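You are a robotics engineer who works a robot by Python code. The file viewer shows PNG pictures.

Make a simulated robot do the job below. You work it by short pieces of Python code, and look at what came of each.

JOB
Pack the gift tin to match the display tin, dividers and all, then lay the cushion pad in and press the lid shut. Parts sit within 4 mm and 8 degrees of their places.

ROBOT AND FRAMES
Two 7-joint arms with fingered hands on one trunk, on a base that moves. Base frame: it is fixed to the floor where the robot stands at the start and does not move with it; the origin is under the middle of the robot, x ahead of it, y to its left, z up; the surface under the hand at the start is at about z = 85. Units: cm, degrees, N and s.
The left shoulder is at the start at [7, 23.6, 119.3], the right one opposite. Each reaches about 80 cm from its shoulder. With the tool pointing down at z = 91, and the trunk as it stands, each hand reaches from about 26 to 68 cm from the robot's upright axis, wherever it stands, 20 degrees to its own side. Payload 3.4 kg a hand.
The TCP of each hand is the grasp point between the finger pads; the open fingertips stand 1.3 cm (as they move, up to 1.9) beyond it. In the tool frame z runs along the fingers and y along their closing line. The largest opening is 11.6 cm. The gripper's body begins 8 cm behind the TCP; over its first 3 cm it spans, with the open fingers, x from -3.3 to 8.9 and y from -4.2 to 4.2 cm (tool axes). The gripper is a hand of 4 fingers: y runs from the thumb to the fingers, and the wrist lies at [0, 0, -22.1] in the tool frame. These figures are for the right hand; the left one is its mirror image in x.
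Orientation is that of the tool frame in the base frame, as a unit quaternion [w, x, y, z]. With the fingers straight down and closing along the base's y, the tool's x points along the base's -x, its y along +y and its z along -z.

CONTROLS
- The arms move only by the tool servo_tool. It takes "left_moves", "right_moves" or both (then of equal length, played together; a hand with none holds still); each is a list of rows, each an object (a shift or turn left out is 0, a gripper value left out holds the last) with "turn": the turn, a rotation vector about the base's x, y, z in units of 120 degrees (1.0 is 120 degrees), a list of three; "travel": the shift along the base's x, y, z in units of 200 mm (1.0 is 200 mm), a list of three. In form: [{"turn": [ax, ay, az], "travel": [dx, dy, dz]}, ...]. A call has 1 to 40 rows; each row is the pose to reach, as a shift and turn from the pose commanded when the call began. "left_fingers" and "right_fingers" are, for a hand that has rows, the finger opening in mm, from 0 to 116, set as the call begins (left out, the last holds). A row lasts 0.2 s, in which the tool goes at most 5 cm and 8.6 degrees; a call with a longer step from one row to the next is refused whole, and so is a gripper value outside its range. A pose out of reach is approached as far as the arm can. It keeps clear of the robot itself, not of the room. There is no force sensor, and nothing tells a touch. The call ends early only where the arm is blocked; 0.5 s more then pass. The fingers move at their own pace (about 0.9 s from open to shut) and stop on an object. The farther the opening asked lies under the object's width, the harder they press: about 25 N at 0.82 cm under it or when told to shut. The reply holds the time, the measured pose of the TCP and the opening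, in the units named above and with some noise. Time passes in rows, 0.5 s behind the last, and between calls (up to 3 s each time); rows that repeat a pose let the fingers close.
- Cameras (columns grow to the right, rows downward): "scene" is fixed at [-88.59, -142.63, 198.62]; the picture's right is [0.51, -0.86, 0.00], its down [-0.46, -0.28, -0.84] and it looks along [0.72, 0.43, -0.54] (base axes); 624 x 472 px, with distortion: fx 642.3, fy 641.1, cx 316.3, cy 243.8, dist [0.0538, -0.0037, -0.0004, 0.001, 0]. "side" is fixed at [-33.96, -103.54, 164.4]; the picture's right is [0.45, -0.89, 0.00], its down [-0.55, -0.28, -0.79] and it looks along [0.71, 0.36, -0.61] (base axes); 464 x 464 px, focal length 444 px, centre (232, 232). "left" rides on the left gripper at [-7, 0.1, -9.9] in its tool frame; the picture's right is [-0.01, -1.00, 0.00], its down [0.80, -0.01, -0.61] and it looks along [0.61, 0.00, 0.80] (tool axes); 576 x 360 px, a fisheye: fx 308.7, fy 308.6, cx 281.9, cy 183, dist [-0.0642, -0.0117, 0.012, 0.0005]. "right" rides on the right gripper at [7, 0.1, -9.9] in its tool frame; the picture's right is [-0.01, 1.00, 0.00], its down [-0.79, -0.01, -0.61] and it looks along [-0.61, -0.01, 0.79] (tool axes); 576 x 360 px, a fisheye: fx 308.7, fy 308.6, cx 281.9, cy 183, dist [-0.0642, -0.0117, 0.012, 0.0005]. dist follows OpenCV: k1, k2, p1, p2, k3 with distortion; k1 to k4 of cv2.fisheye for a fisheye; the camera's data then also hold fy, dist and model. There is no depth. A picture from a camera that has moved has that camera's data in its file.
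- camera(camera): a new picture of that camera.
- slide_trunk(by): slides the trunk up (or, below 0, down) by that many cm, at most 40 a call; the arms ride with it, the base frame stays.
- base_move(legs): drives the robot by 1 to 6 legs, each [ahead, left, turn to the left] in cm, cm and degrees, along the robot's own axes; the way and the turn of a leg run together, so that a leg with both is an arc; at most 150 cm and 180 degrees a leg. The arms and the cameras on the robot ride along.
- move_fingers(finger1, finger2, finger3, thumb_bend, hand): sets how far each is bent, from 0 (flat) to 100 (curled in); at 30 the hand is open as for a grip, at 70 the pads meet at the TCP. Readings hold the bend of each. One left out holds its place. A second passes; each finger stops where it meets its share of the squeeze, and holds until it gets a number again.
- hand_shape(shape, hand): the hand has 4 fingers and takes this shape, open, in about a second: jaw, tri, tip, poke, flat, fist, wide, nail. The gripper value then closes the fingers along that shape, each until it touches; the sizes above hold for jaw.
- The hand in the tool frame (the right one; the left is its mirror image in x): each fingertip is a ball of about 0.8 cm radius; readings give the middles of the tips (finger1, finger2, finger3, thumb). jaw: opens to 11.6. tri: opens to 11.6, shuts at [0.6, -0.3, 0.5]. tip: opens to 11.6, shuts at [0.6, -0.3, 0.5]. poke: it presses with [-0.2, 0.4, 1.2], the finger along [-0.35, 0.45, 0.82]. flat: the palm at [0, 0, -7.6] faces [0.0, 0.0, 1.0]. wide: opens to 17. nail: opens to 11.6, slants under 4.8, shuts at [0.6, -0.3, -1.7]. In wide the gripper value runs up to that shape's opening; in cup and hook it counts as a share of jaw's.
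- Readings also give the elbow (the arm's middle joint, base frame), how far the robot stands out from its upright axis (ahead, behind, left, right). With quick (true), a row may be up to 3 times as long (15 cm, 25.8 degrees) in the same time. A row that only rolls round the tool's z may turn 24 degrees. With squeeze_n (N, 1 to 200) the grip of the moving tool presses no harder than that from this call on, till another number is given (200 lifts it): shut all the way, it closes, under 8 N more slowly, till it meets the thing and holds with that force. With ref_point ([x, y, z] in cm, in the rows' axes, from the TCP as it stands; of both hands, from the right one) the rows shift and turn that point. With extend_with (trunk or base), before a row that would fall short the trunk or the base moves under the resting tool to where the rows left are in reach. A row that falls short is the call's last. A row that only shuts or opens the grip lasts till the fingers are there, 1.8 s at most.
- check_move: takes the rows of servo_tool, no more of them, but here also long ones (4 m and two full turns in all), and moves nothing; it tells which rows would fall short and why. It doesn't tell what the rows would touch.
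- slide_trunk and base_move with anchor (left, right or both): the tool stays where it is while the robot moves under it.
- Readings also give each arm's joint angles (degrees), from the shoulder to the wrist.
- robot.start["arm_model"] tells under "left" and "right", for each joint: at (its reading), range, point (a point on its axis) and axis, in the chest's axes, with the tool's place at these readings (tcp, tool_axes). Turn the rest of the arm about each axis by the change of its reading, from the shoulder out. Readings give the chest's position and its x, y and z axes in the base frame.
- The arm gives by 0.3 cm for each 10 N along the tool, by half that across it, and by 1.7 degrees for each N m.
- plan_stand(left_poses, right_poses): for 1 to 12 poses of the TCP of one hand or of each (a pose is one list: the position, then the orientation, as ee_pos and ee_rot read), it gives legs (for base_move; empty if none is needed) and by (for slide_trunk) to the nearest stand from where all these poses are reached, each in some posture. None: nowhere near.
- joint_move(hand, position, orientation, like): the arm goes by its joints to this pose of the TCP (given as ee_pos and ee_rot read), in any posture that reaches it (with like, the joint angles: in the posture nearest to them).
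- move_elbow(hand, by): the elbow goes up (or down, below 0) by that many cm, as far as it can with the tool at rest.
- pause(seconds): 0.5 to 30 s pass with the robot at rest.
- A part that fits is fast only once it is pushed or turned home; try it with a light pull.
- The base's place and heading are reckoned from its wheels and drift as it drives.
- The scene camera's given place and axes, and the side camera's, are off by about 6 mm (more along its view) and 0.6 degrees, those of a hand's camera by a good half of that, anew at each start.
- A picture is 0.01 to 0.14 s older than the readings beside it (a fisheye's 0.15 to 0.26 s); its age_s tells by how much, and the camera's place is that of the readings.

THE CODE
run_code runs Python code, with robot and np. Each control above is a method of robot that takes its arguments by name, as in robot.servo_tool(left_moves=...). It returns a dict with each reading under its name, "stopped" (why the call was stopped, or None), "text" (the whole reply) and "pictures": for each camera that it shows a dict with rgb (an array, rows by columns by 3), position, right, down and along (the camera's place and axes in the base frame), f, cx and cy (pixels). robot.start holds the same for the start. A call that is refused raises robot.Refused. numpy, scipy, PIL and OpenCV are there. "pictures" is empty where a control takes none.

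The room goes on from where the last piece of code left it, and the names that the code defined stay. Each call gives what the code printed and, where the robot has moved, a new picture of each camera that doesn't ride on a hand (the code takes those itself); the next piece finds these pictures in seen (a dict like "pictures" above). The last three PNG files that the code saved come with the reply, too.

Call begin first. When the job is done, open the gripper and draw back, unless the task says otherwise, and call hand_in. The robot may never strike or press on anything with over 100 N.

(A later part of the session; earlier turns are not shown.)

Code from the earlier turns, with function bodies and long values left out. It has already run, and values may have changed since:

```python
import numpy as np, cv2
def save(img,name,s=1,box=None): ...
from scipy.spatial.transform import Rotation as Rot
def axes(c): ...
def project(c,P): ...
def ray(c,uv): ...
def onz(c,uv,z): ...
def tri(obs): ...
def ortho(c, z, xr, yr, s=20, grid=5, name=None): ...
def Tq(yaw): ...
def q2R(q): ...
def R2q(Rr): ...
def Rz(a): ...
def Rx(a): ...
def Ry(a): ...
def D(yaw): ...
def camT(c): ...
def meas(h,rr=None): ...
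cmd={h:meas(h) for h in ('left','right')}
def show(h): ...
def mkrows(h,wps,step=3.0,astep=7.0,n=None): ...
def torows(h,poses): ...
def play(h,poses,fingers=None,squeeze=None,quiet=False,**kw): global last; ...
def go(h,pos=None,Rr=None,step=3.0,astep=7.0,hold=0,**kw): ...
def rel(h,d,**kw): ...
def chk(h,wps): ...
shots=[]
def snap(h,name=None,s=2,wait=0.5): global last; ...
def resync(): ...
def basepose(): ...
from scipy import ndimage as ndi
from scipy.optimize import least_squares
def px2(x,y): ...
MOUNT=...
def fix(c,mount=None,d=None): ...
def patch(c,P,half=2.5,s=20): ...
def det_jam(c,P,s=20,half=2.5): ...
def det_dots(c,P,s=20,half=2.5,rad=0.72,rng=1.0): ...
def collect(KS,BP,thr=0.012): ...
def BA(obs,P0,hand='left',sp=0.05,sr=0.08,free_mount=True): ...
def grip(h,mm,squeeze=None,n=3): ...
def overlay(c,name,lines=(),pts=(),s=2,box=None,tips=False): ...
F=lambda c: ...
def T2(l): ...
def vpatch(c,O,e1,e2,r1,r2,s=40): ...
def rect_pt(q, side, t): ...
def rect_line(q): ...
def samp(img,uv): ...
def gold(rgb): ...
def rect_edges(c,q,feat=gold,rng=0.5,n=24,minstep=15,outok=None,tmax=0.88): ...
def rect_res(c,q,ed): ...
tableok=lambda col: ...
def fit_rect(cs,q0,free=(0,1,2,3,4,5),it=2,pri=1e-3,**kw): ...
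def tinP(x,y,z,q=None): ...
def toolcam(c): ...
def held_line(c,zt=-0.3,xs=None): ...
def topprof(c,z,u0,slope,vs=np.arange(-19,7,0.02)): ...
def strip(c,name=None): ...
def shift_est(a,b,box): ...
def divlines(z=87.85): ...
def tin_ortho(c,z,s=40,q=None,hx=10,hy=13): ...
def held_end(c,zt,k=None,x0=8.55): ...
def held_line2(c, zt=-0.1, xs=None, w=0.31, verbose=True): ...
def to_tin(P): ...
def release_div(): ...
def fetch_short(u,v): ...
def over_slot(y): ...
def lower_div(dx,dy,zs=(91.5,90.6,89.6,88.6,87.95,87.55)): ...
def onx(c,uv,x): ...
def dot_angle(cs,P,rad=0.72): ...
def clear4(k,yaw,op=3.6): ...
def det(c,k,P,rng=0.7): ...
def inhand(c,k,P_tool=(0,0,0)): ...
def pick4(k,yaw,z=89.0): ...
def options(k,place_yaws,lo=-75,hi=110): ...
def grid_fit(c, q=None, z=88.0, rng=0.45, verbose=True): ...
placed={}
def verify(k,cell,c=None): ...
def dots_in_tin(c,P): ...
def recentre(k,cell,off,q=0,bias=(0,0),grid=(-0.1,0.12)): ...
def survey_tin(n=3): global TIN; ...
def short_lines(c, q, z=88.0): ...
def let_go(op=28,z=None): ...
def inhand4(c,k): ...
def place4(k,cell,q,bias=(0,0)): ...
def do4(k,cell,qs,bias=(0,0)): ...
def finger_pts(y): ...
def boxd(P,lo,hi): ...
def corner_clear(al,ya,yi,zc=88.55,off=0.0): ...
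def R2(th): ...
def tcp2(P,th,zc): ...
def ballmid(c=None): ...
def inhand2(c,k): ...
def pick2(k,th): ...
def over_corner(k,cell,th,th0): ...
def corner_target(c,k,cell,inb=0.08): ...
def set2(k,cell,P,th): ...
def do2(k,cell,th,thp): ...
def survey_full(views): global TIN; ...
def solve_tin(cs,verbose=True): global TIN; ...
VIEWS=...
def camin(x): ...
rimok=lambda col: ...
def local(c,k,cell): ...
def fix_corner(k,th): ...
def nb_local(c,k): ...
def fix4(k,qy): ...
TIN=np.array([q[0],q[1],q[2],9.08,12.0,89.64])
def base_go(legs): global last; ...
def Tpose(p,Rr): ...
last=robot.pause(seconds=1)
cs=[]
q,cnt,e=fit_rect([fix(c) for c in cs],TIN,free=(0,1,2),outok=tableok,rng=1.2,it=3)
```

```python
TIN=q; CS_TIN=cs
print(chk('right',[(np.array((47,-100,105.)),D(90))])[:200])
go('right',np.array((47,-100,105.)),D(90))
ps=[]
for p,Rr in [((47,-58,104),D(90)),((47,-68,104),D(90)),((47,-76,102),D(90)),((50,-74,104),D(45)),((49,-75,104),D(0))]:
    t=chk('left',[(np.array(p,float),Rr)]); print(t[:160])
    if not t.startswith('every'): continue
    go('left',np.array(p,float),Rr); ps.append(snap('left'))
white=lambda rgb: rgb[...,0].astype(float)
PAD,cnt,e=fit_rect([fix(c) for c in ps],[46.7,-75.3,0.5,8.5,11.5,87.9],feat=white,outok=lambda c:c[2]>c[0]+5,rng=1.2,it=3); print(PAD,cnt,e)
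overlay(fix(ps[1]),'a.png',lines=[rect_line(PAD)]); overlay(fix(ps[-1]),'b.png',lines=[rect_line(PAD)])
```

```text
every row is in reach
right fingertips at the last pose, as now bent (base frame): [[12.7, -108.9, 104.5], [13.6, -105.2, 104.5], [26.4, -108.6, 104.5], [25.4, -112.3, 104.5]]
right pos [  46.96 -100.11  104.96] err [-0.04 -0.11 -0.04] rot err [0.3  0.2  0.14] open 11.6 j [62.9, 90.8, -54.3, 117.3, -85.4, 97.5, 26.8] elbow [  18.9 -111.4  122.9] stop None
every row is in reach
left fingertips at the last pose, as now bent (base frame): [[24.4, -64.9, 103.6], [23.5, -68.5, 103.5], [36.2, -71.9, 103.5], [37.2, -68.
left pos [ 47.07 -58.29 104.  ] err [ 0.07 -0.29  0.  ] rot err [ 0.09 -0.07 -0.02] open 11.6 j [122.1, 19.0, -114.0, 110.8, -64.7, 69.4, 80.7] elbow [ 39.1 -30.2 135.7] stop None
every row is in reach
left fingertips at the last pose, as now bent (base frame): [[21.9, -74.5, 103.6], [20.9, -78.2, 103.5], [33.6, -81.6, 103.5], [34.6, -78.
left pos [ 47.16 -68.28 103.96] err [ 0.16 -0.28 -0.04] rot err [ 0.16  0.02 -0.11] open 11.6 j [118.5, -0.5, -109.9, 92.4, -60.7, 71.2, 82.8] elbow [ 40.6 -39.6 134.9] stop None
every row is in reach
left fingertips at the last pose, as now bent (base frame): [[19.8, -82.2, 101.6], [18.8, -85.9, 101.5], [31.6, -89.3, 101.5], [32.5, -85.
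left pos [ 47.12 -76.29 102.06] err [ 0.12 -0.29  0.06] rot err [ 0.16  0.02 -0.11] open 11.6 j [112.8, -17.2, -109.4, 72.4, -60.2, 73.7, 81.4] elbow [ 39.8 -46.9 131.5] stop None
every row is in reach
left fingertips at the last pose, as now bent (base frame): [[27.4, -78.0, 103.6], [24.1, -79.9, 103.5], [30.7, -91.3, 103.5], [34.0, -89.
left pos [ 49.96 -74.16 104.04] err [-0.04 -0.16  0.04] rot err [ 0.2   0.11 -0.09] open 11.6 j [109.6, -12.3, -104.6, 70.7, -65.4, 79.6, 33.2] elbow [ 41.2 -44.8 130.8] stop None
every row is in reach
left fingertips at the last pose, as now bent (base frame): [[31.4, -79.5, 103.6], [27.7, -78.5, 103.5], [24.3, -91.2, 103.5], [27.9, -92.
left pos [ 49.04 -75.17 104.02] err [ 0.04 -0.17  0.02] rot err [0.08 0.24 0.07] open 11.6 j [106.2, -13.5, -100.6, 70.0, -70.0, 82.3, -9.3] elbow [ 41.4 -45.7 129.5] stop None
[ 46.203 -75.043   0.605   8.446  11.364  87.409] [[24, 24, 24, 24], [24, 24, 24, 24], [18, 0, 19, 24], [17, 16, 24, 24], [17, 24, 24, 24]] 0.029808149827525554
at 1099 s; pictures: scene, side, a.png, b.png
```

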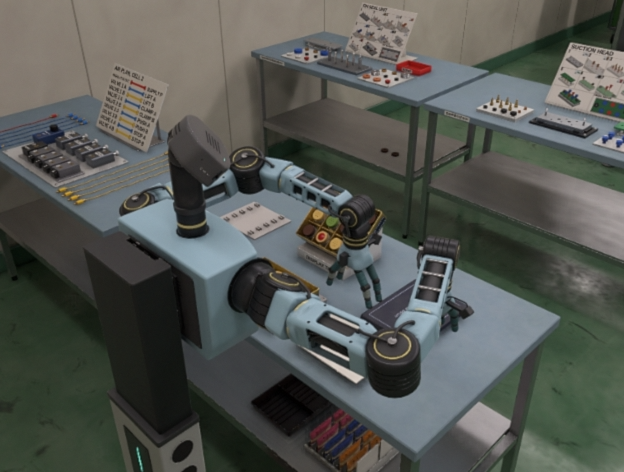

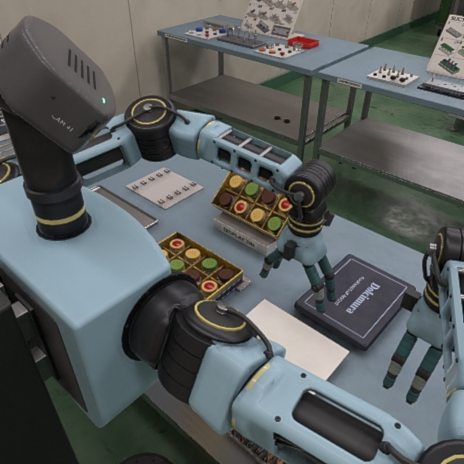

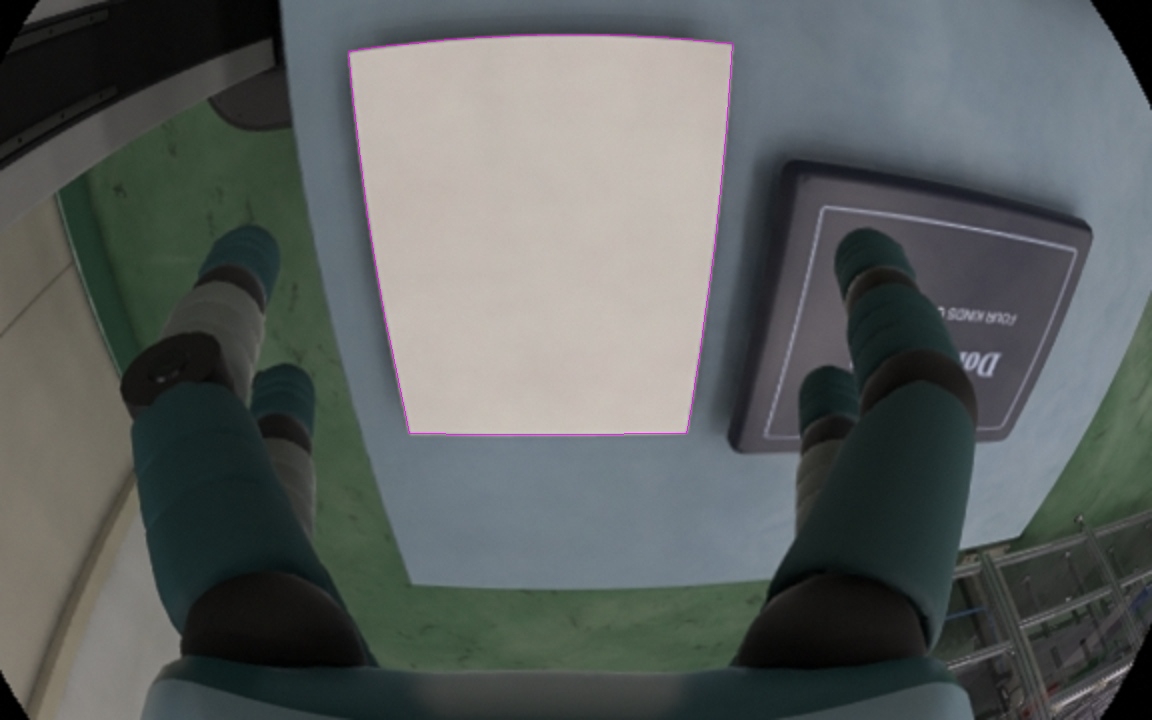

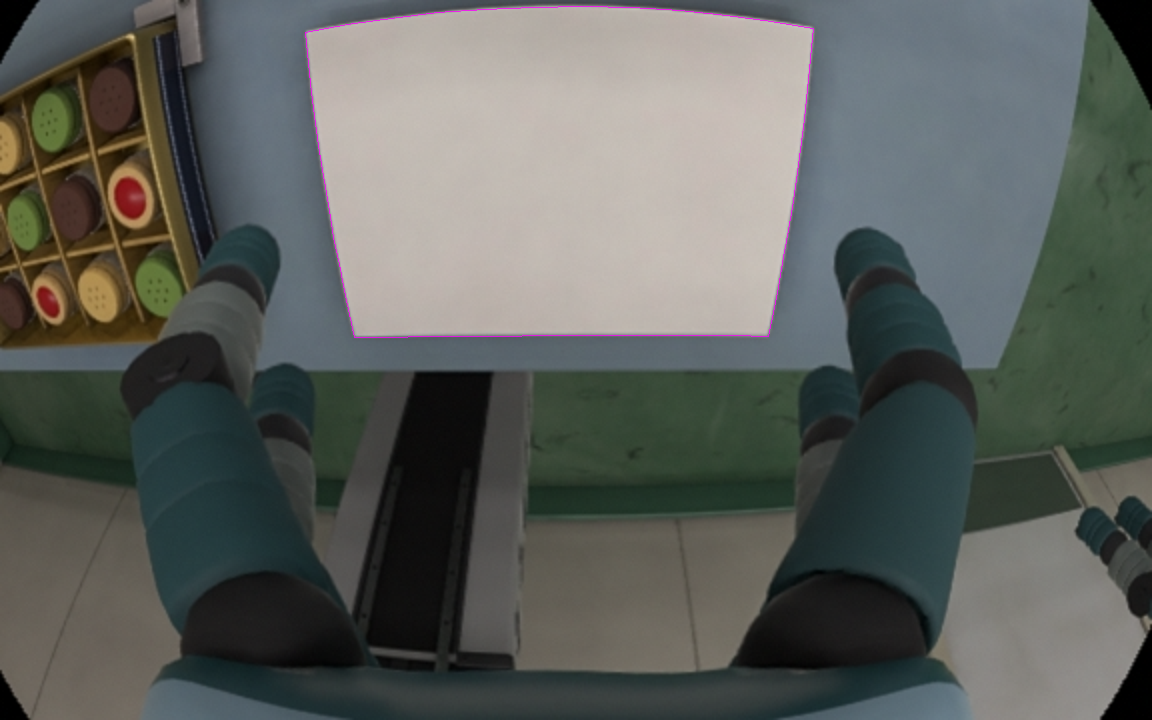

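```python
go('left',np.array((46.2,-60,102.)),D(90),quiet=True)
for p,Rr in [((46.2,-60,93),D(90)),((46.2,-58,95.5),Rx(-40)*D(90))]:
    t=chk('left',[(np.array(p,float),Rr)]); print(t[:300])
    print('cam at',np.array(p)+Rr.apply(MOUNT['left'][0]))
    if not t.startswith('every'): continue
    go('left',np.array(p,float),Rr); ps.append(snap('left'))
overlay(fix(ps[-2]),'a.png',lines=[rect_line(PAD)]); overlay(fix(ps[-1]),'b.png')
```

```text
every row is in reach
left fingertips at the last pose, as now bent (base frame): [[23.2, -66.6, 92.6], [22.2, -70.3, 92.5], [34.9, -73.7, 92.5], [35.9, -70.1, 92.5]]
cam at [ 46.344 -52.935 103.157]
left pos [ 46.24 -60.09  93.16] err [ 0.04 -0.09  0.16] rot err [ 0.3   0.2  -0.11] open 11.6 j [112.0, 9.3, -123.3, 107.8, -75.2, 56.9, 87.5] elbow [ 42.1 -34.6 130.8] stop None
every row is in reach
left fingertips at the last pose, as now bent (base frame): [[23.5, -65.3, 94.0], [22.7, -68.2, 96.4], [35.5, -71.6, 96.4], [36.2, -68.9, 94.0]]
cam at [ 46.344 -46.059  98.74 ]
left pos [ 46.32 -58.29  95.49] err [ 0.12 -0.29 -0.01] rot err [ 0.2   0.28 -0.22] open 11.6 j [101.6, 47.7, -122.0, 123.6, -76.1, 29.0, 60.3] elbow [ 36.2 -18.1 124.9] stop None
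at 1106 s; pictures: scene, side, a.png, b.png
```

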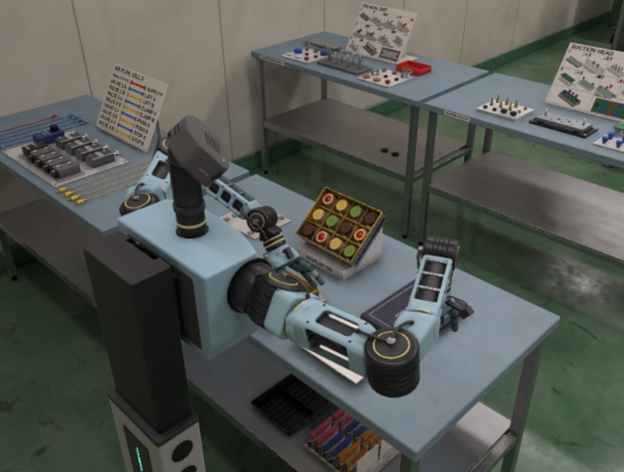

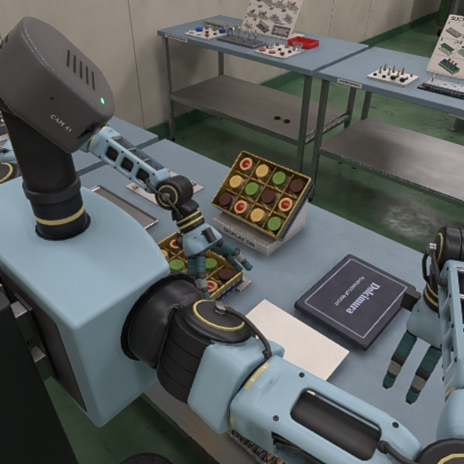

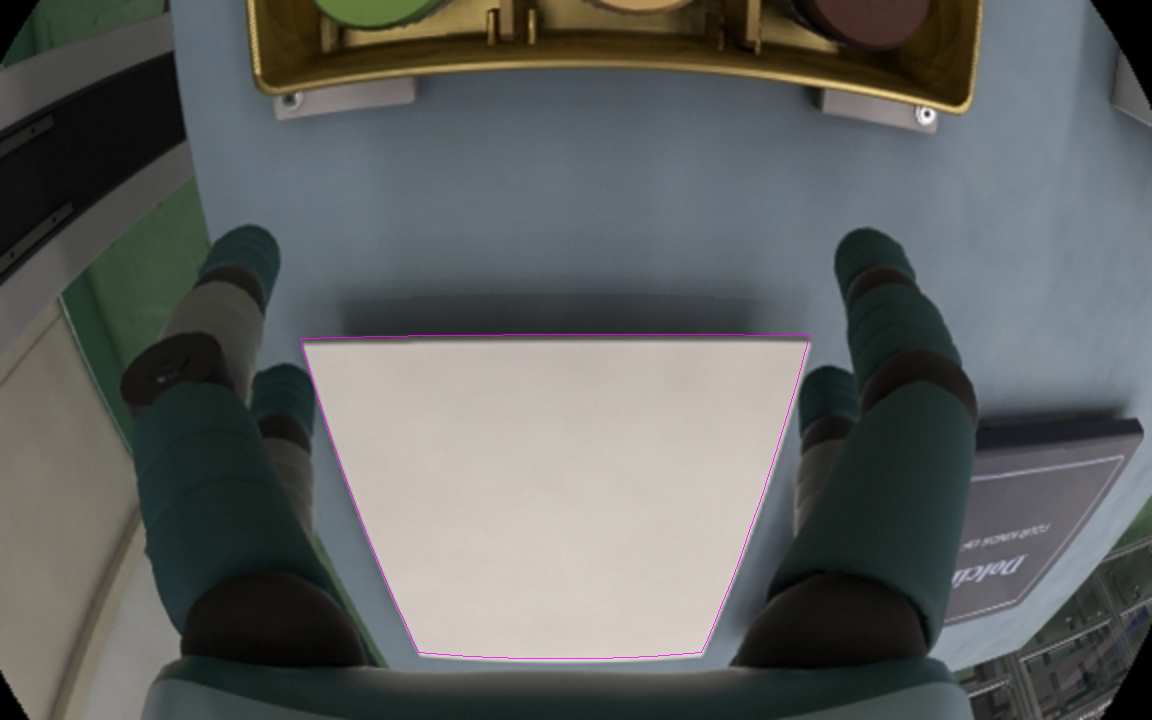

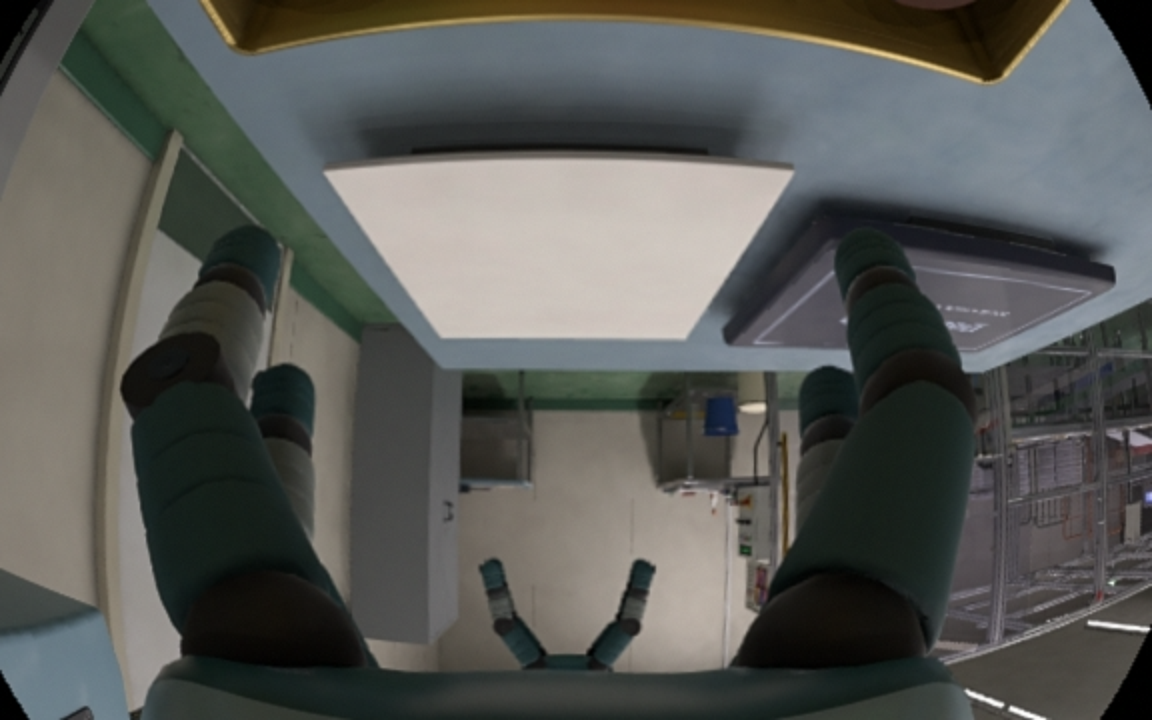

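```python
ok=lambda c: True
PAD,cnt,e=fit_rect([fix(c) for c in ps],PAD,feat=white,outok=lambda c:c[2]>c[0]+2,rng=0.8,it=3); print(PAD,cnt,e)
c=fix(ps[-1])
# vertical profile on the near end face
for cc in (fix(ps[-1]),fix(ps[-2])):
    zs=np.arange(86.4,88.4,0.05); out=[]
    for z in zs:
        P=np.array([[PAD[0]+x,PAD[1]+PAD[4]+x*np.radians(PAD[2]),z] for x in np.linspace(6,7.5,10)])
        out.append(samp(ndi.spline_filter(cc['rgb'][...,0].astype(float)),project(cc,P)).mean())
    print([(round(z,2),int(o)) for z,o in zip(zs,out)])
save(ps[-1]['rgb'],'a.png',6,box=(140,50,300,130))
save(ps[-1]['rgb'],'b.png',6,box=(380,90,576,190))
```

```text
[ 46.253 -74.987   0.572   8.383  11.27   87.631] [[24, 24, 24, 24], [24, 24, 24, 24], [18, 0, 18, 24], [17, 16, 24, 24], [18, 24, 24, 24], [24, 24, 24, 0], [24, 0, 24, 24]] 0.050042669650746774
[(np.float64(86.4), 72), (np.float64(86.45), 73), (np.float64(86.5), 74), (np.float64(86.55), 75), (np.float64(86.6), 76), (np.float64(86.65), 77), (np.float64(86.7), 78), (np.float64(86.75), 80), (np.float64(86.8), 80), (np.float64(86.85), 81), (np.float64(86.9), 81), (np.float64(86.95), 81), (np.float64(87.0), 82), (np.float64(87.05), 82), (np.float64(87.1), 83), (np.float64(87.15), 84), (np.float64(87.2), 84), (np.float64(87.25), 84), (np.float64(87.3), 85), (np.float64(87.35), 86), (np.float64(87.4), 88), (np.float64(87.45), 90), (np.float64(87.5), 93), (np.float64(87.55), 104), (np.float64(87.6), 130), (np.float64(87.65), 162), (np.float64(87.7), 184), (np.float64(87.75), 194), (np.float64(87.8), 197), (np.float64(87.85), 196), (np.float64(87.9), 195), (np.float64(87.95), 196), (np.float64(88.0), 196), (np.float64(88.05), 196), (np.float64(88.1), 196), (np.float64(88.15), 197), (np.float64(88.2), 197), (np.float64(88.25), 197),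 (np.float64(88.3), 197), (np.float64(88.35), 198)]
[(np.float64(86.4), 73), (np.float64(86.45), 73), (np.float64(86.5), 74), (np.float64(86.55), 74), (np.float64(86.6), 74), (np.float64(86.65), 74), (np.float64(86.7), 75), (np.float64(86.75), 75), (np.float64(86.8), 74), (np.float64(86.85), 74), (np.float64(86.9), 75), (np.float64(86.95), 75), (np.float64(87.0), 76), (np.float64(87.05), 76), (np.float64(87.1), 76), (np.float64(87.15), 76), (np.float64(87.2), 77), (np.float64(87.25), 77), (np.float64(87.3), 78), (np.float64(87.35), 81), (np.float64(87.4), 85), (np.float64(87.45), 89), (np.float64(87.5), 94), (np.float64(87.55), 101), (np.float64(87.6), 112), (np.float64(87.65), 129), (np.float64(87.7), 153), (np.float64(87.75), 176), (np.float64(87.8), 189), (np.float64(87.85), 194), (np.float64(87.9), 196), (np.float64(87.95), 197), (np.float64(88.0), 197), (np.float64(88.05), 196), (np.float64(88.1), 195), (np.float64(88.15), 195), (np.float64(88.2), 195), (np.float64(88.25), 195), (np.float64(88.3), 195), (np.float64(88.35), 195)]
at 1106 s; pictures: a.png, b.png
```

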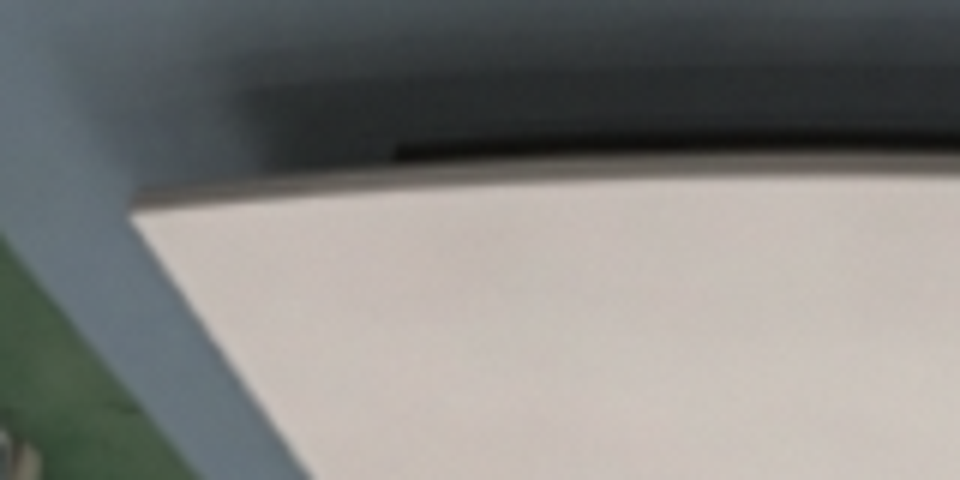

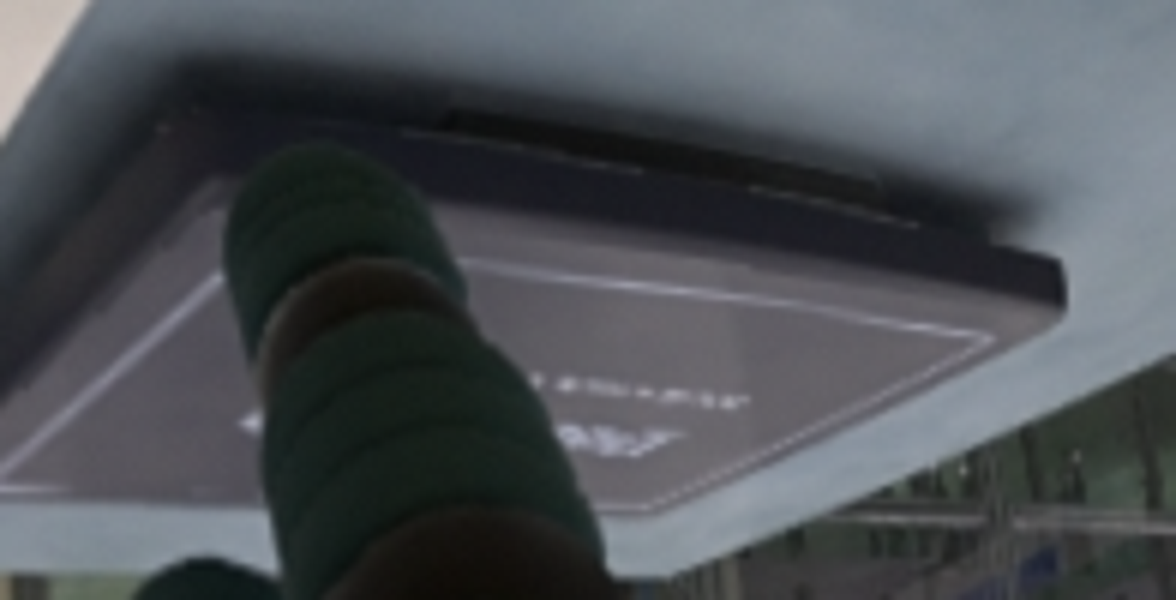

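```python
go('left',np.array((46.2,-56,104.)),D(90),quiet=True)
go('left',np.array((47,-18,104.)),D(90))
rs=[]
RV=[((47,-72,103),D(90)),((48,-55,103),D(90)),((48,-48,102),D(90)),((48,-44,101),Rx(-15)*D(90)),((47,-47,102),D(135)),((49,-47,103),D(45)),((51,-45,103),D(0))]
for p,Rr in RV:
    t=chk('right',[(np.array(p,float),Rr)]); print(t[:250].split('\n')[0])
    if not t.startswith('every'): continue
    go('right',np.array(p,float),Rr); rs.append(snap('right'))
overlay(fix(rs[2]),'a.png',lines=[rect_line(TIN)],tips=True); overlay(fix(rs[-1]),'b.png',lines=[rect_line(TIN)])
```

```text
left pos [ 47.01 -18.21 103.99] err [ 0.01 -0.21 -0.01] rot err [-0.18  0.14  0.05] open 11.6 j [127.8, 92.6, -120.0, 115.0, -88.1, 97.7, 22.9] elbow [ 18.3  -8.9 122. ] stop None
every row is in reach
right pos [ 46.9  -72.07 103.11] err [-0.1  -0.07  0.11] rot err [ 0.14  0.18 -0.11] open 11.6 j [80.5, 43.7, -74.1, 122.6, -90.7, 101.4, 77.8] elbow [  37.7 -100.5  119.1] stop None
every row is in reach
right pos [ 48.01 -54.96 103.12] err [0.01 0.04 0.12] rot err [-0.02  0.16 -0.11] open 11.6 j [86.5, 8.7, -81.1, 96.7, -92.4, 98.7, 87.5] elbow [ 43.3 -85.4 120.7] stop None
every row is in reach
right pos [ 48.11 -48.06 102.04] err [ 0.11 -0.06  0.04] rot err [-0.02  0.16 -0.11] open 11.6 j [86.9, -5.6, -83.1, 81.3, -94.1, 96.6, 86.5] elbow [ 42.9 -78.5 121.1] stop None
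right hand would fall short: row 1 (row 1: joint 2 at its end (1 is at the shoulder); short by 1.0 cm and 4.0 degrees; no clear posture reaches the last pose from here; it does with the base 7.1 cm ahead and 7.1 to the left; it does with the tool tur
every row is in reach
right pos [ 46.94 -47.05 102.  ] err [-0.06 -0.05  0.  ] rot err [ 0.14  0.08 -0.  ] open 11.6 j [87.9, -7.4, -84.1, 81.1, -93.2, 95.5, 43.3] elbow [ 43.1 -77.7 121.6] stop None
every row is in reach
right pos [ 48.92 -47.04 103.  ] err [-0.08 -0.04  0.  ] rot err [-0.06  0.1   0.02] open 11.6 j [88.6, -8.4, -82.8, 76.1, -93.1, 96.8, 129.2] elbow [ 42.8 -77.  121.6] stop None
every row is in reach
right pos [ 51.02 -44.94 102.94] err [ 0.02  0.06 -0.06] rot err [ 0.23  0.03 -0.17] open 11.6 j [89.1, -14.2, -82.0, 64.8, -94.3, 96.7, 168.7] elbow [ 42.  -74.3 121.9] stop None
at 1127 s; pictures: scene, side, a.png, b.png
```

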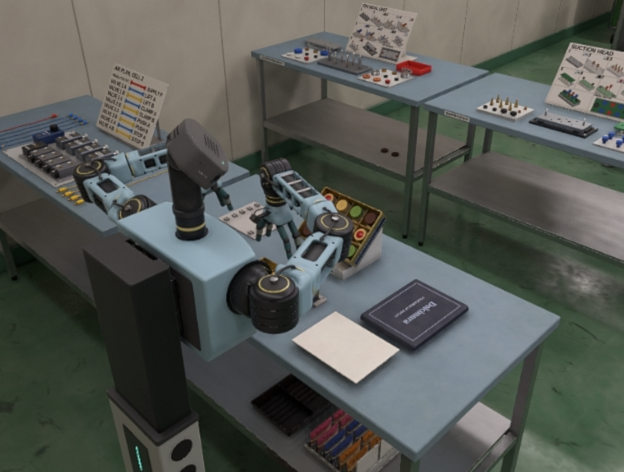

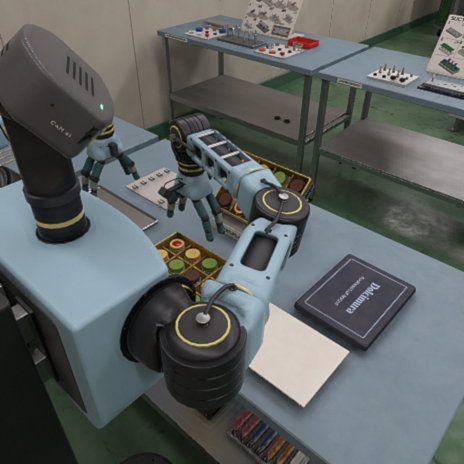

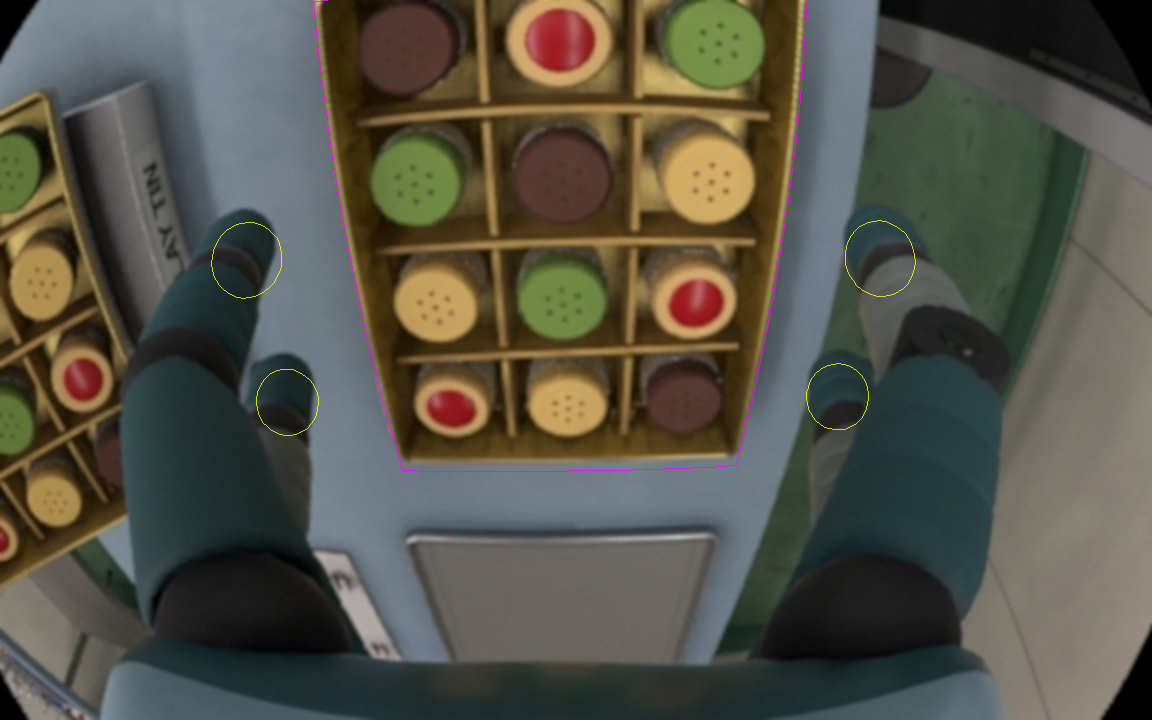

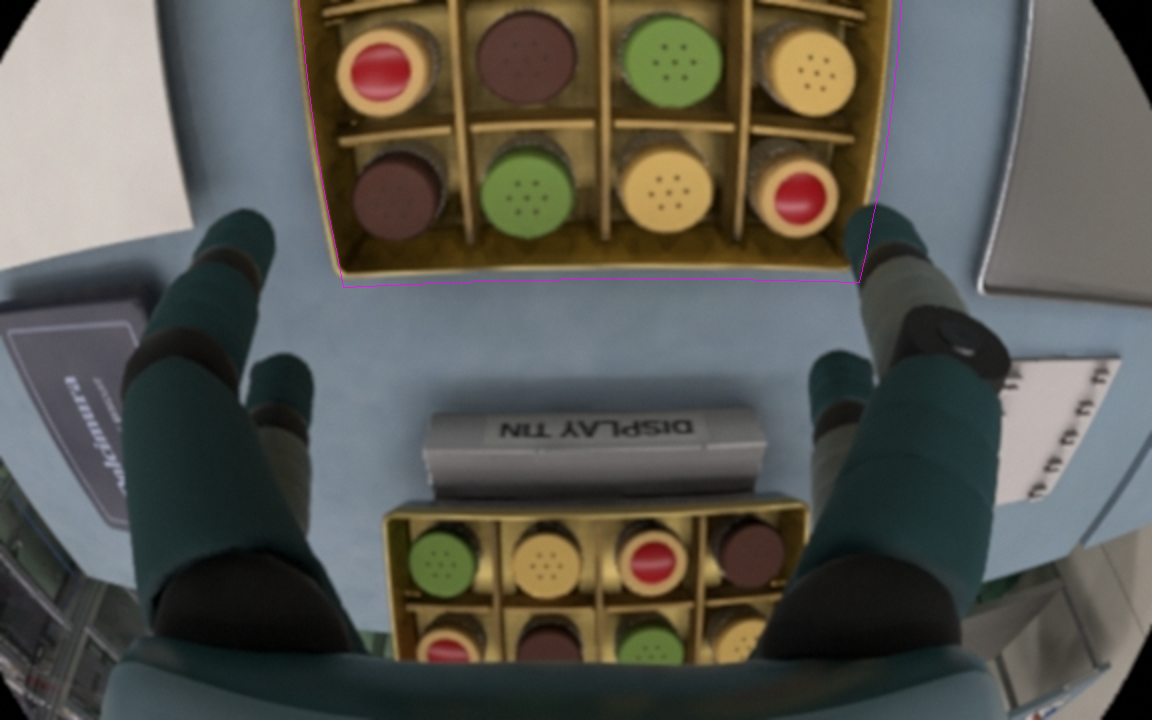

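```python
qT,oT,dT=solve_tin(CS_TIN)
BPT={k:tinP(*placed[k],88.95,qT)+Rz(qT[2]).apply(oT[k]) for k in placed}
def calib_right(rs,BP,it=3):
    m=MOUNT['right']; m0=m
    for _ in range(it):
        MOUNT['right']=m
        obs=collect(rs,BP,thr=0.008); ids=sorted({o[0] for o in obs})
        def unpack(x): return (m0[0]+x[:3],m0[1]*Rot.from_rotvec(np.radians(x[3:6]))),x[6:12],{j:x[12+6*i:18+6*i] for i,j in enumerate(ids)}
        def res(x):
            mm,g,ds=unpack(x); out=[]
            for j in ids:
                oo=[o for o in obs if o[0]==j]; cf=fix(shots[j],mm,ds[j]+g)
                out.append(((project(cf,np.array([BP[o[1]] for o in oo]))-np.array([o[2] for o in oo]))/0.3).ravel())
            out+=[np.concatenate([np.r_[ds[j][:3]/0.06,ds[j][3:]/0.1] for j in ids]),x[:3]/0.35,x[3:6]/0.5,g[:3]/0.25,g[3:]/0.4]
            return np.concatenate(out)
        f=least_squares(res,np.zeros(12+6*len(ids)),loss='soft_l1',f_scale=1.5); m,g,ds=unpack(f.x)
        sd=np.sqrt(np.diag(np.linalg.inv(f.jac.T@f.jac)))
        e=f.fun[:2*len(obs)]*0.3
        print(len(obs),'mount',f.x[:6],'arm',g,'sd',sd[:12],'med',np.median(np.abs(e)),(np.abs(e)>1).sum())
    MOUNT['right']=m
    return m,g,ds
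MR0=MOUNT['right']
mR,gR,dsR=calib_right(rs[1:],BPT)
print(dsR)
overlay(fix(rs[2],None,gR),'a.png',lines=[rect_line(TIN)],tips=True); overlay(fix(CS_TIN[1]),'b.png',lines=[rect_line(TIN)],tips=True)
```

```text
tin [ 47.867 -43.127   0.513   9.089  11.97   89.551]
J1 (5.9, 8.85) offset mm [-0.5 -0.2 -1.1] |0.5| dots  n 2
Y2 (5.9, 2.95) offset mm [-1.  -1.3 -0.8] |1.6| dots 6.5 n 3
G3 (5.9, -2.95) offset mm [ 1.  -1.6 -0.9] |1.9| dots -1.4 n 4
C2 (5.9, -8.85) offset mm [-0.4 -0.3 -1.1] |0.5| dots -1.4 n 4
Y1 (0, 8.85) offset mm [-0.3  0.5 -0.6] |0.6| dots -2.0 n 3
G1 (0, 2.95) offset mm [ 1.  -1.1 -0.8] |1.5| dots 3.9 n 3
C1 (0, -2.95) offset mm [-0.1  0.3 -1. ] |0.3| dots 2.7 n 4
J2 (0, -8.85) offset mm [ 0.1  0.9 -1.3] |0.9| dots  n 4
C3 (-5.9, 8.85) offset mm [-0.7 -0.2 -0.6] |0.7| dots 5.1 n 3
J3 (-5.9, 2.95) offset mm [ 0.6 -0.7 -1.1] |0.9| dots  n 2
Y3 (-5.9, -2.95) offset mm [-0.7 -0.1 -0.8] |0.7| dots 1.4 n 4
G2 (-5.9, -8.85) offset mm [-0.4 -0.  -1.2] |0.4| dots -2.5 n 4
51 mount [-0.384  0.061 -0.014  0.004  0.066  0.065] arm [ 0.043  0.184  0.009  0.136  0.132 -0.018] sd [0.085 0.083 0.205 0.182 0.228 0.267 0.056 0.059 0.204 0.172 0.167 0.313] med 0.056675580478852794 0
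51 mount [-0.386  0.058 -0.015  0.009  0.07   0.069] arm [ 0.042  0.184  0.01   0.135  0.127 -0.018] sd [0.085 0.083 0.205 0.182 0.228 0.267 0.056 0.059 0.204 0.172 0.167 0.313] med 0.06427151229301842 0
51 mount [-0.385  0.059 -0.015  0.005  0.068  0.068] arm [ 0.041  0.184  0.01   0.135  0.123 -0.018] sd [0.085 0.083 0.205 0.182 0.228 0.267 0.056 0.059 0.204 0.172 0.167 0.313] med 0.061507897138270096 0
{292: array([-0.038,  0.042,  0.006,  0.005,  0.034,  0.066]), 293: array([-0.014, -0.057,  0.026, -0.013,  0.019,  0.021]), 294: array([ 0.026,  0.04 ,  0.013,  0.039, -0.025,  0.001]), 295: array([-0.009, -0.027, -0.009, -0.04 ,  0.006, -0.014]), 296: array([ 0.038,  0.009, -0.038,  0.018, -0.027, -0.077])}
at 1127 s; pictures: a.png, b.png
```

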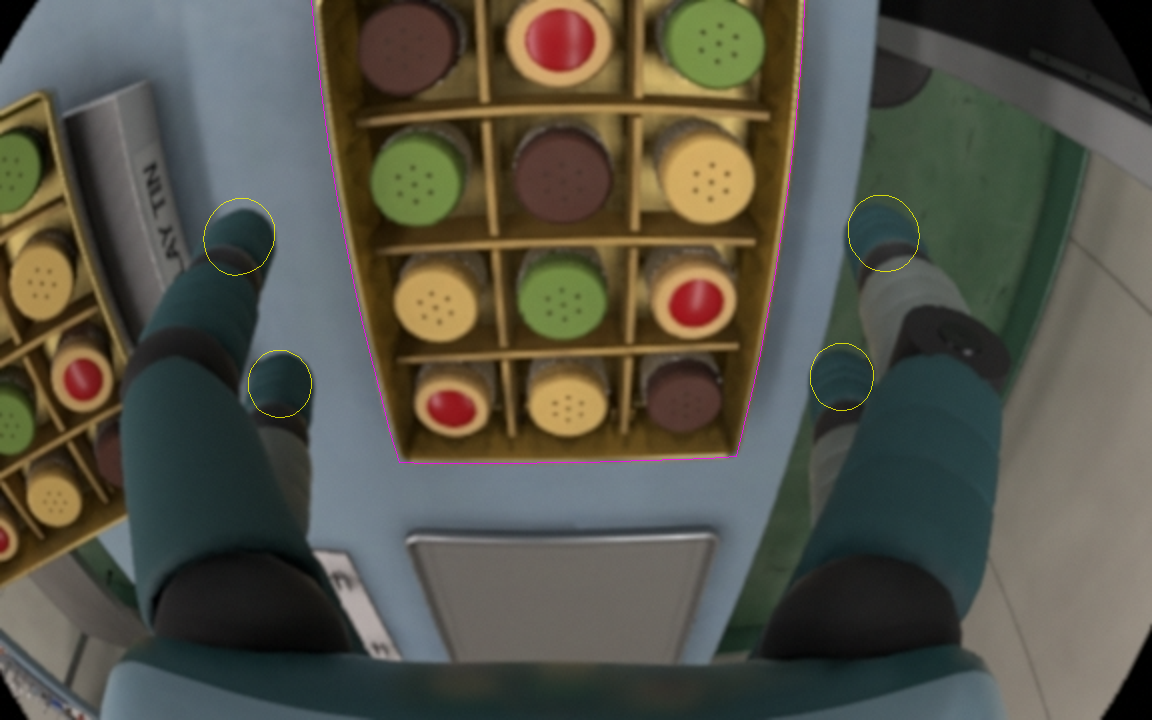

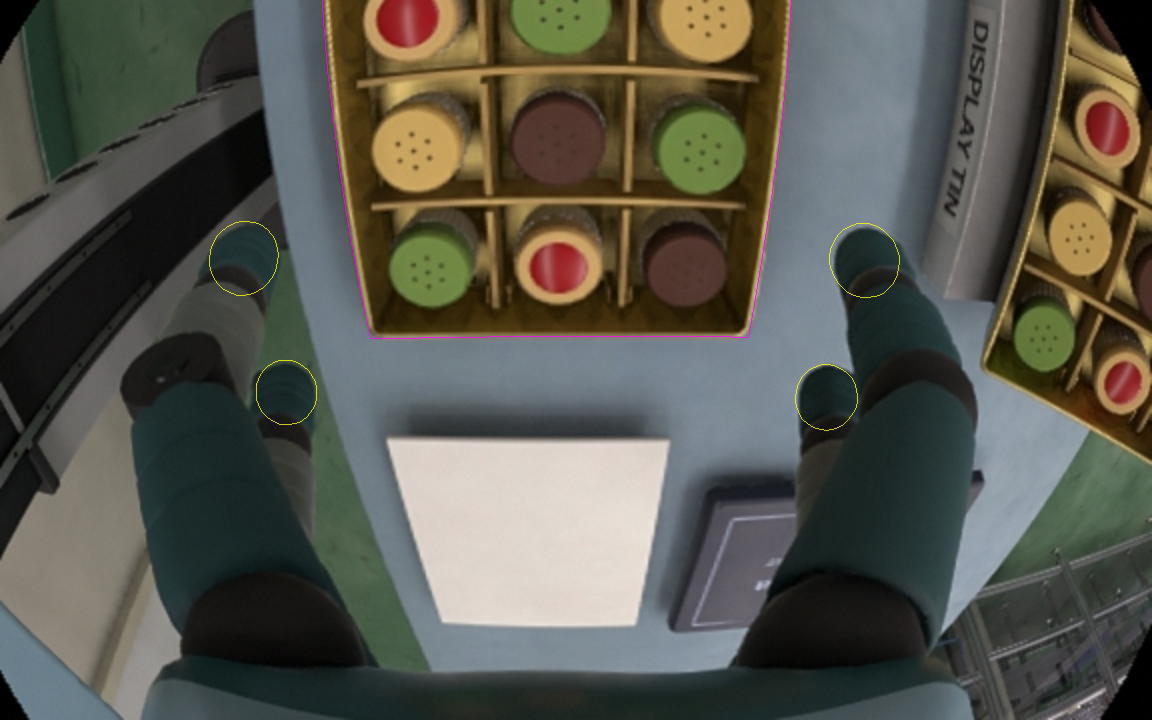

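```python
MOUNT['right']=(mR[0]+[0,0,-0.17],mR[1]); GR=gR.copy(); GR[2]-=0.17
def fx(c): return fix(c,None,GR) if c['hand']=='right' else fix(c)
def play2(PL,PR,fl=None,fr=None,quiet=False,squeeze=None,tol=1.0):
    global last
    assert len(PL)==len(PR)
    while PL:
        a={'left_moves':torows('left',PL[:40]),'right_moves':torows('right',PR[:40])}
        if fl is not None: a['left_fingers']=fl; fl=None
        if fr is not None: a['right_fingers']=fr; fr=None
        if squeeze is not None: a['squeeze_n']=squeeze
        last=robot.servo_tool(**a)
        cmd['left']=PL[:40][-1]; cmd['right']=PR[:40][-1]; PL=PL[40:]; PR=PR[40:]
        if last['stopped'] or max(np.linalg.norm(meas(h)[0]-cmd[h][0]) for h in cmd)>tol:
            print('!!',last['text'][:700]); show('left'); show('right'); raise RuntimeError('stopped or short')
    if not quiet: show('left'); show('right')
def chk2(PL,PR):
    k=max(1,int(np.ceil(len(PL)/20))); ix=list(range(len(PL)-1,-1,-k))[::-1]
    t=robot.check_move(left_moves=torows('left',[PL[i] for i in ix]),right_moves=torows('right',[PR[i] for i in ix]))['text']
    return '\n'.join(l for l in t.split('\n') if 'fingertips at the last' not in l)
def hands(s):
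    # s: x,y,z (ball centre height),yaw,gap (centre to contact),roll,pitch
    p=np.array(s[:3],float); Ro=Rz(s[3])*Rx(s[5])*Ry(s[6]); out=[]
    for sg,g in ((1,np.zeros(6)),(-1,GR)):
        out.append((p+Ro.apply([0,sg*(s[4]+0.8+1.9),TIPZ])-g[:3],Ro*D(90)))
    return out
def path2(s0,s1,step=1.0,astep=3.0,ease=True):
    s0=np.array(s0,float); s1=np.array(s1,float); d=s1-s0
    n=max(np.linalg.norm(d[:3])/step,abs(d[4])/step,np.abs(d[[3,5,6]]).max()/astep,1)
    n=int(np.ceil(n*(1.5 if ease else 1))); t=np.arange(1,n+1)/n
    if ease: t=t*t*(3-2*t)
    H=[hands(s0+d*a) for a in t]; return [h[0] for h in H],[h[1] for h in H]
def go2(s1,step=1.0,astep=3.0,check=True,**kw):
    global S2
    PL,PR=path2(S2,s1,step,astep)
    if check:
        t=chk2(PL,PR)
        if 'fall short' in t: print(t); raise RuntimeError('reach')
    play2(PL,PR,**kw); S2=np.array(s1,float)
go('right',np.array((48,-55,104.)),D(90),quiet=True)
go('right',np.array((46.25,-90,100.)),D(90),fingers=84,squeeze=25)
go('left',np.array((46.25,-60,100.)),D(90),fingers=84)
print(last['left_fingertips'],last['right_fingertips'])
```

```text
right pos [ 46.28 -90.02  99.92] err [ 0.03 -0.02 -0.08] rot err [ 0.02 -0.16 -0.11] open 8.32 j [77.6, 80.9, -76.0, 128.2, -90.6, 92.4, 47.0] elbow [  23.1 -110.3  120.9] stop None
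left pos [ 46.18 -60.3  100.21] err [-0.07 -0.3   0.21] rot err [0.21 0.27 0.05] open 8.3 j [111.2, 16.8, -108.9, 109.6, -74.2, 72.2, 86.9] elbow [ 41.4 -31.1 131.1] stop None
[[-1.89, 4.98, 0.54], [1.93, 5.0, 0.46], [1.95, -5.05, 0.51], [-1.74, -5.0, 0.42]] [[1.95, 5.08, 0.49], [-1.88, 5.01, 0.56], [-1.83, -4.99, 0.54], [1.89, -5.02, 0.38]]
at 1137 s; pictures: scene, side
```

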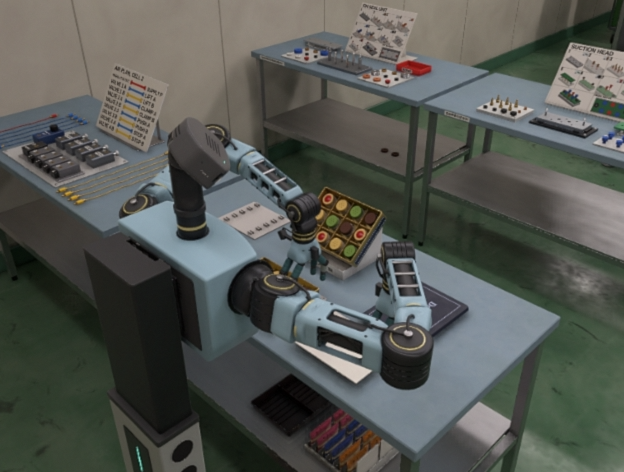

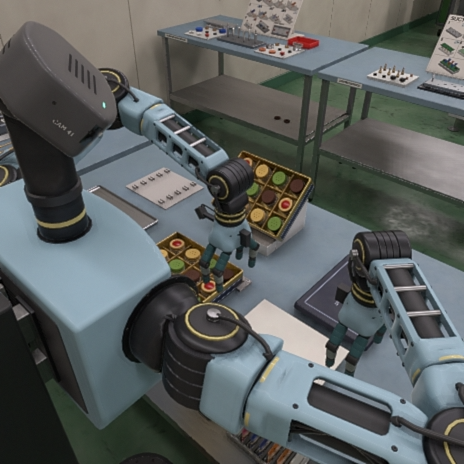

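```python
TIPZ=0.48
S2=np.array([PAD[0],PAD[1],95,PAD[2],11.9,0,0])
L,Rr_=hands(S2); play2(mkrows('left',[L],n=4),mkrows('right',[Rr_],n=4))
def gapnow():
    a,b=meas('left')[0],meas('right')[0]; return np.round((a-b)-(cmd['left'][0]-cmd['right'][0]),2)
for v in (-67,-59,-51,-43.1):
    go2([47.88,v,95,0.52,11.9,0,0],step=2,quiet=True); print(v,gapnow(),last['left_joint angles'],last['right_joint angles'])
cl=snap('left'); cr=snap('right',wait=0)
for c in (cl,cr):
    print(fit_rect([fx(c)],TIN,free=(0,1,2),outok=tableok,rng=0.7))
overlay(fx(cl),'a.png',lines=[rect_line(TIN)],tips=True); overlay(fx(cr),'b.png',lines=[rect_line(TIN)])
print(chk2(*path2(S2,[47.88,-43.1,90.3,0.52,11.0,0,0])))
```

```text
left pos [ 46.19 -60.51  95.53] err [ 0.09 -0.12  0.05] rot err [ 0.14  0.18 -0.2 ] open 8.3 j [107.5, 13.9, -113.7, 108.3, -78.8, 67.0, 89.0] elbow [ 42.5 -32.6 129.3] stop None
right pos [ 46.34 -89.9   95.54] err [-0.02 -0.13 -0.1 ] rot err [ 0.    0.   -0.27] open 8.32 j [72.1, 79.7, -79.7, 127.6, -97.1, 86.1, 47.3] elbow [  23.8 -110.2  120.2] stop None
-67 [-0.08 -0.23  0.15] [109.5, 29.2, -118.1, 116.0, -81.8, 66.7, 81.4] [73.6, 63.1, -80.9, 124.8, -99.4, 89.7, 60.7]
-59 [ 0.11 -0.01  0.08] [112.4, 45.8, -122.7, 123.2, -85.3, 68.4, 72.5] [73.8, 47.2, -81.5, 121.4, -101.2, 92.8, 72.6]
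-51 [ 0.15 -0.29  0.15] [115.0, 62.6, -125.6, 125.4, -88.3, 73.0, 59.5] [76.0, 30.7, -83.3, 113.6, -101.4, 94.3, 81.3]
-43.1 [ 0.01 -0.37 -0.12] [111.4, 78.4, -121.6, 123.3, -92.4, 78.9, 44.5] [76.4, 14.6, -84.6, 101.5, -102.7, 94.5, 85.3]
(array([ 47.896, -43.092,   0.698,   9.08 ,  12.   ,  89.64 ]), [[16, 0, 16, 0]], np.float64(0.0193886877732794))
(array([ 47.815, -43.092,   0.508,   9.08 ,  12.   ,  89.64 ]), [[17, 0, 16, 0]], np.float64(0.04009797202081433))
every row is in reach
at 1147 s; pictures: scene, side, a.png, b.png
```

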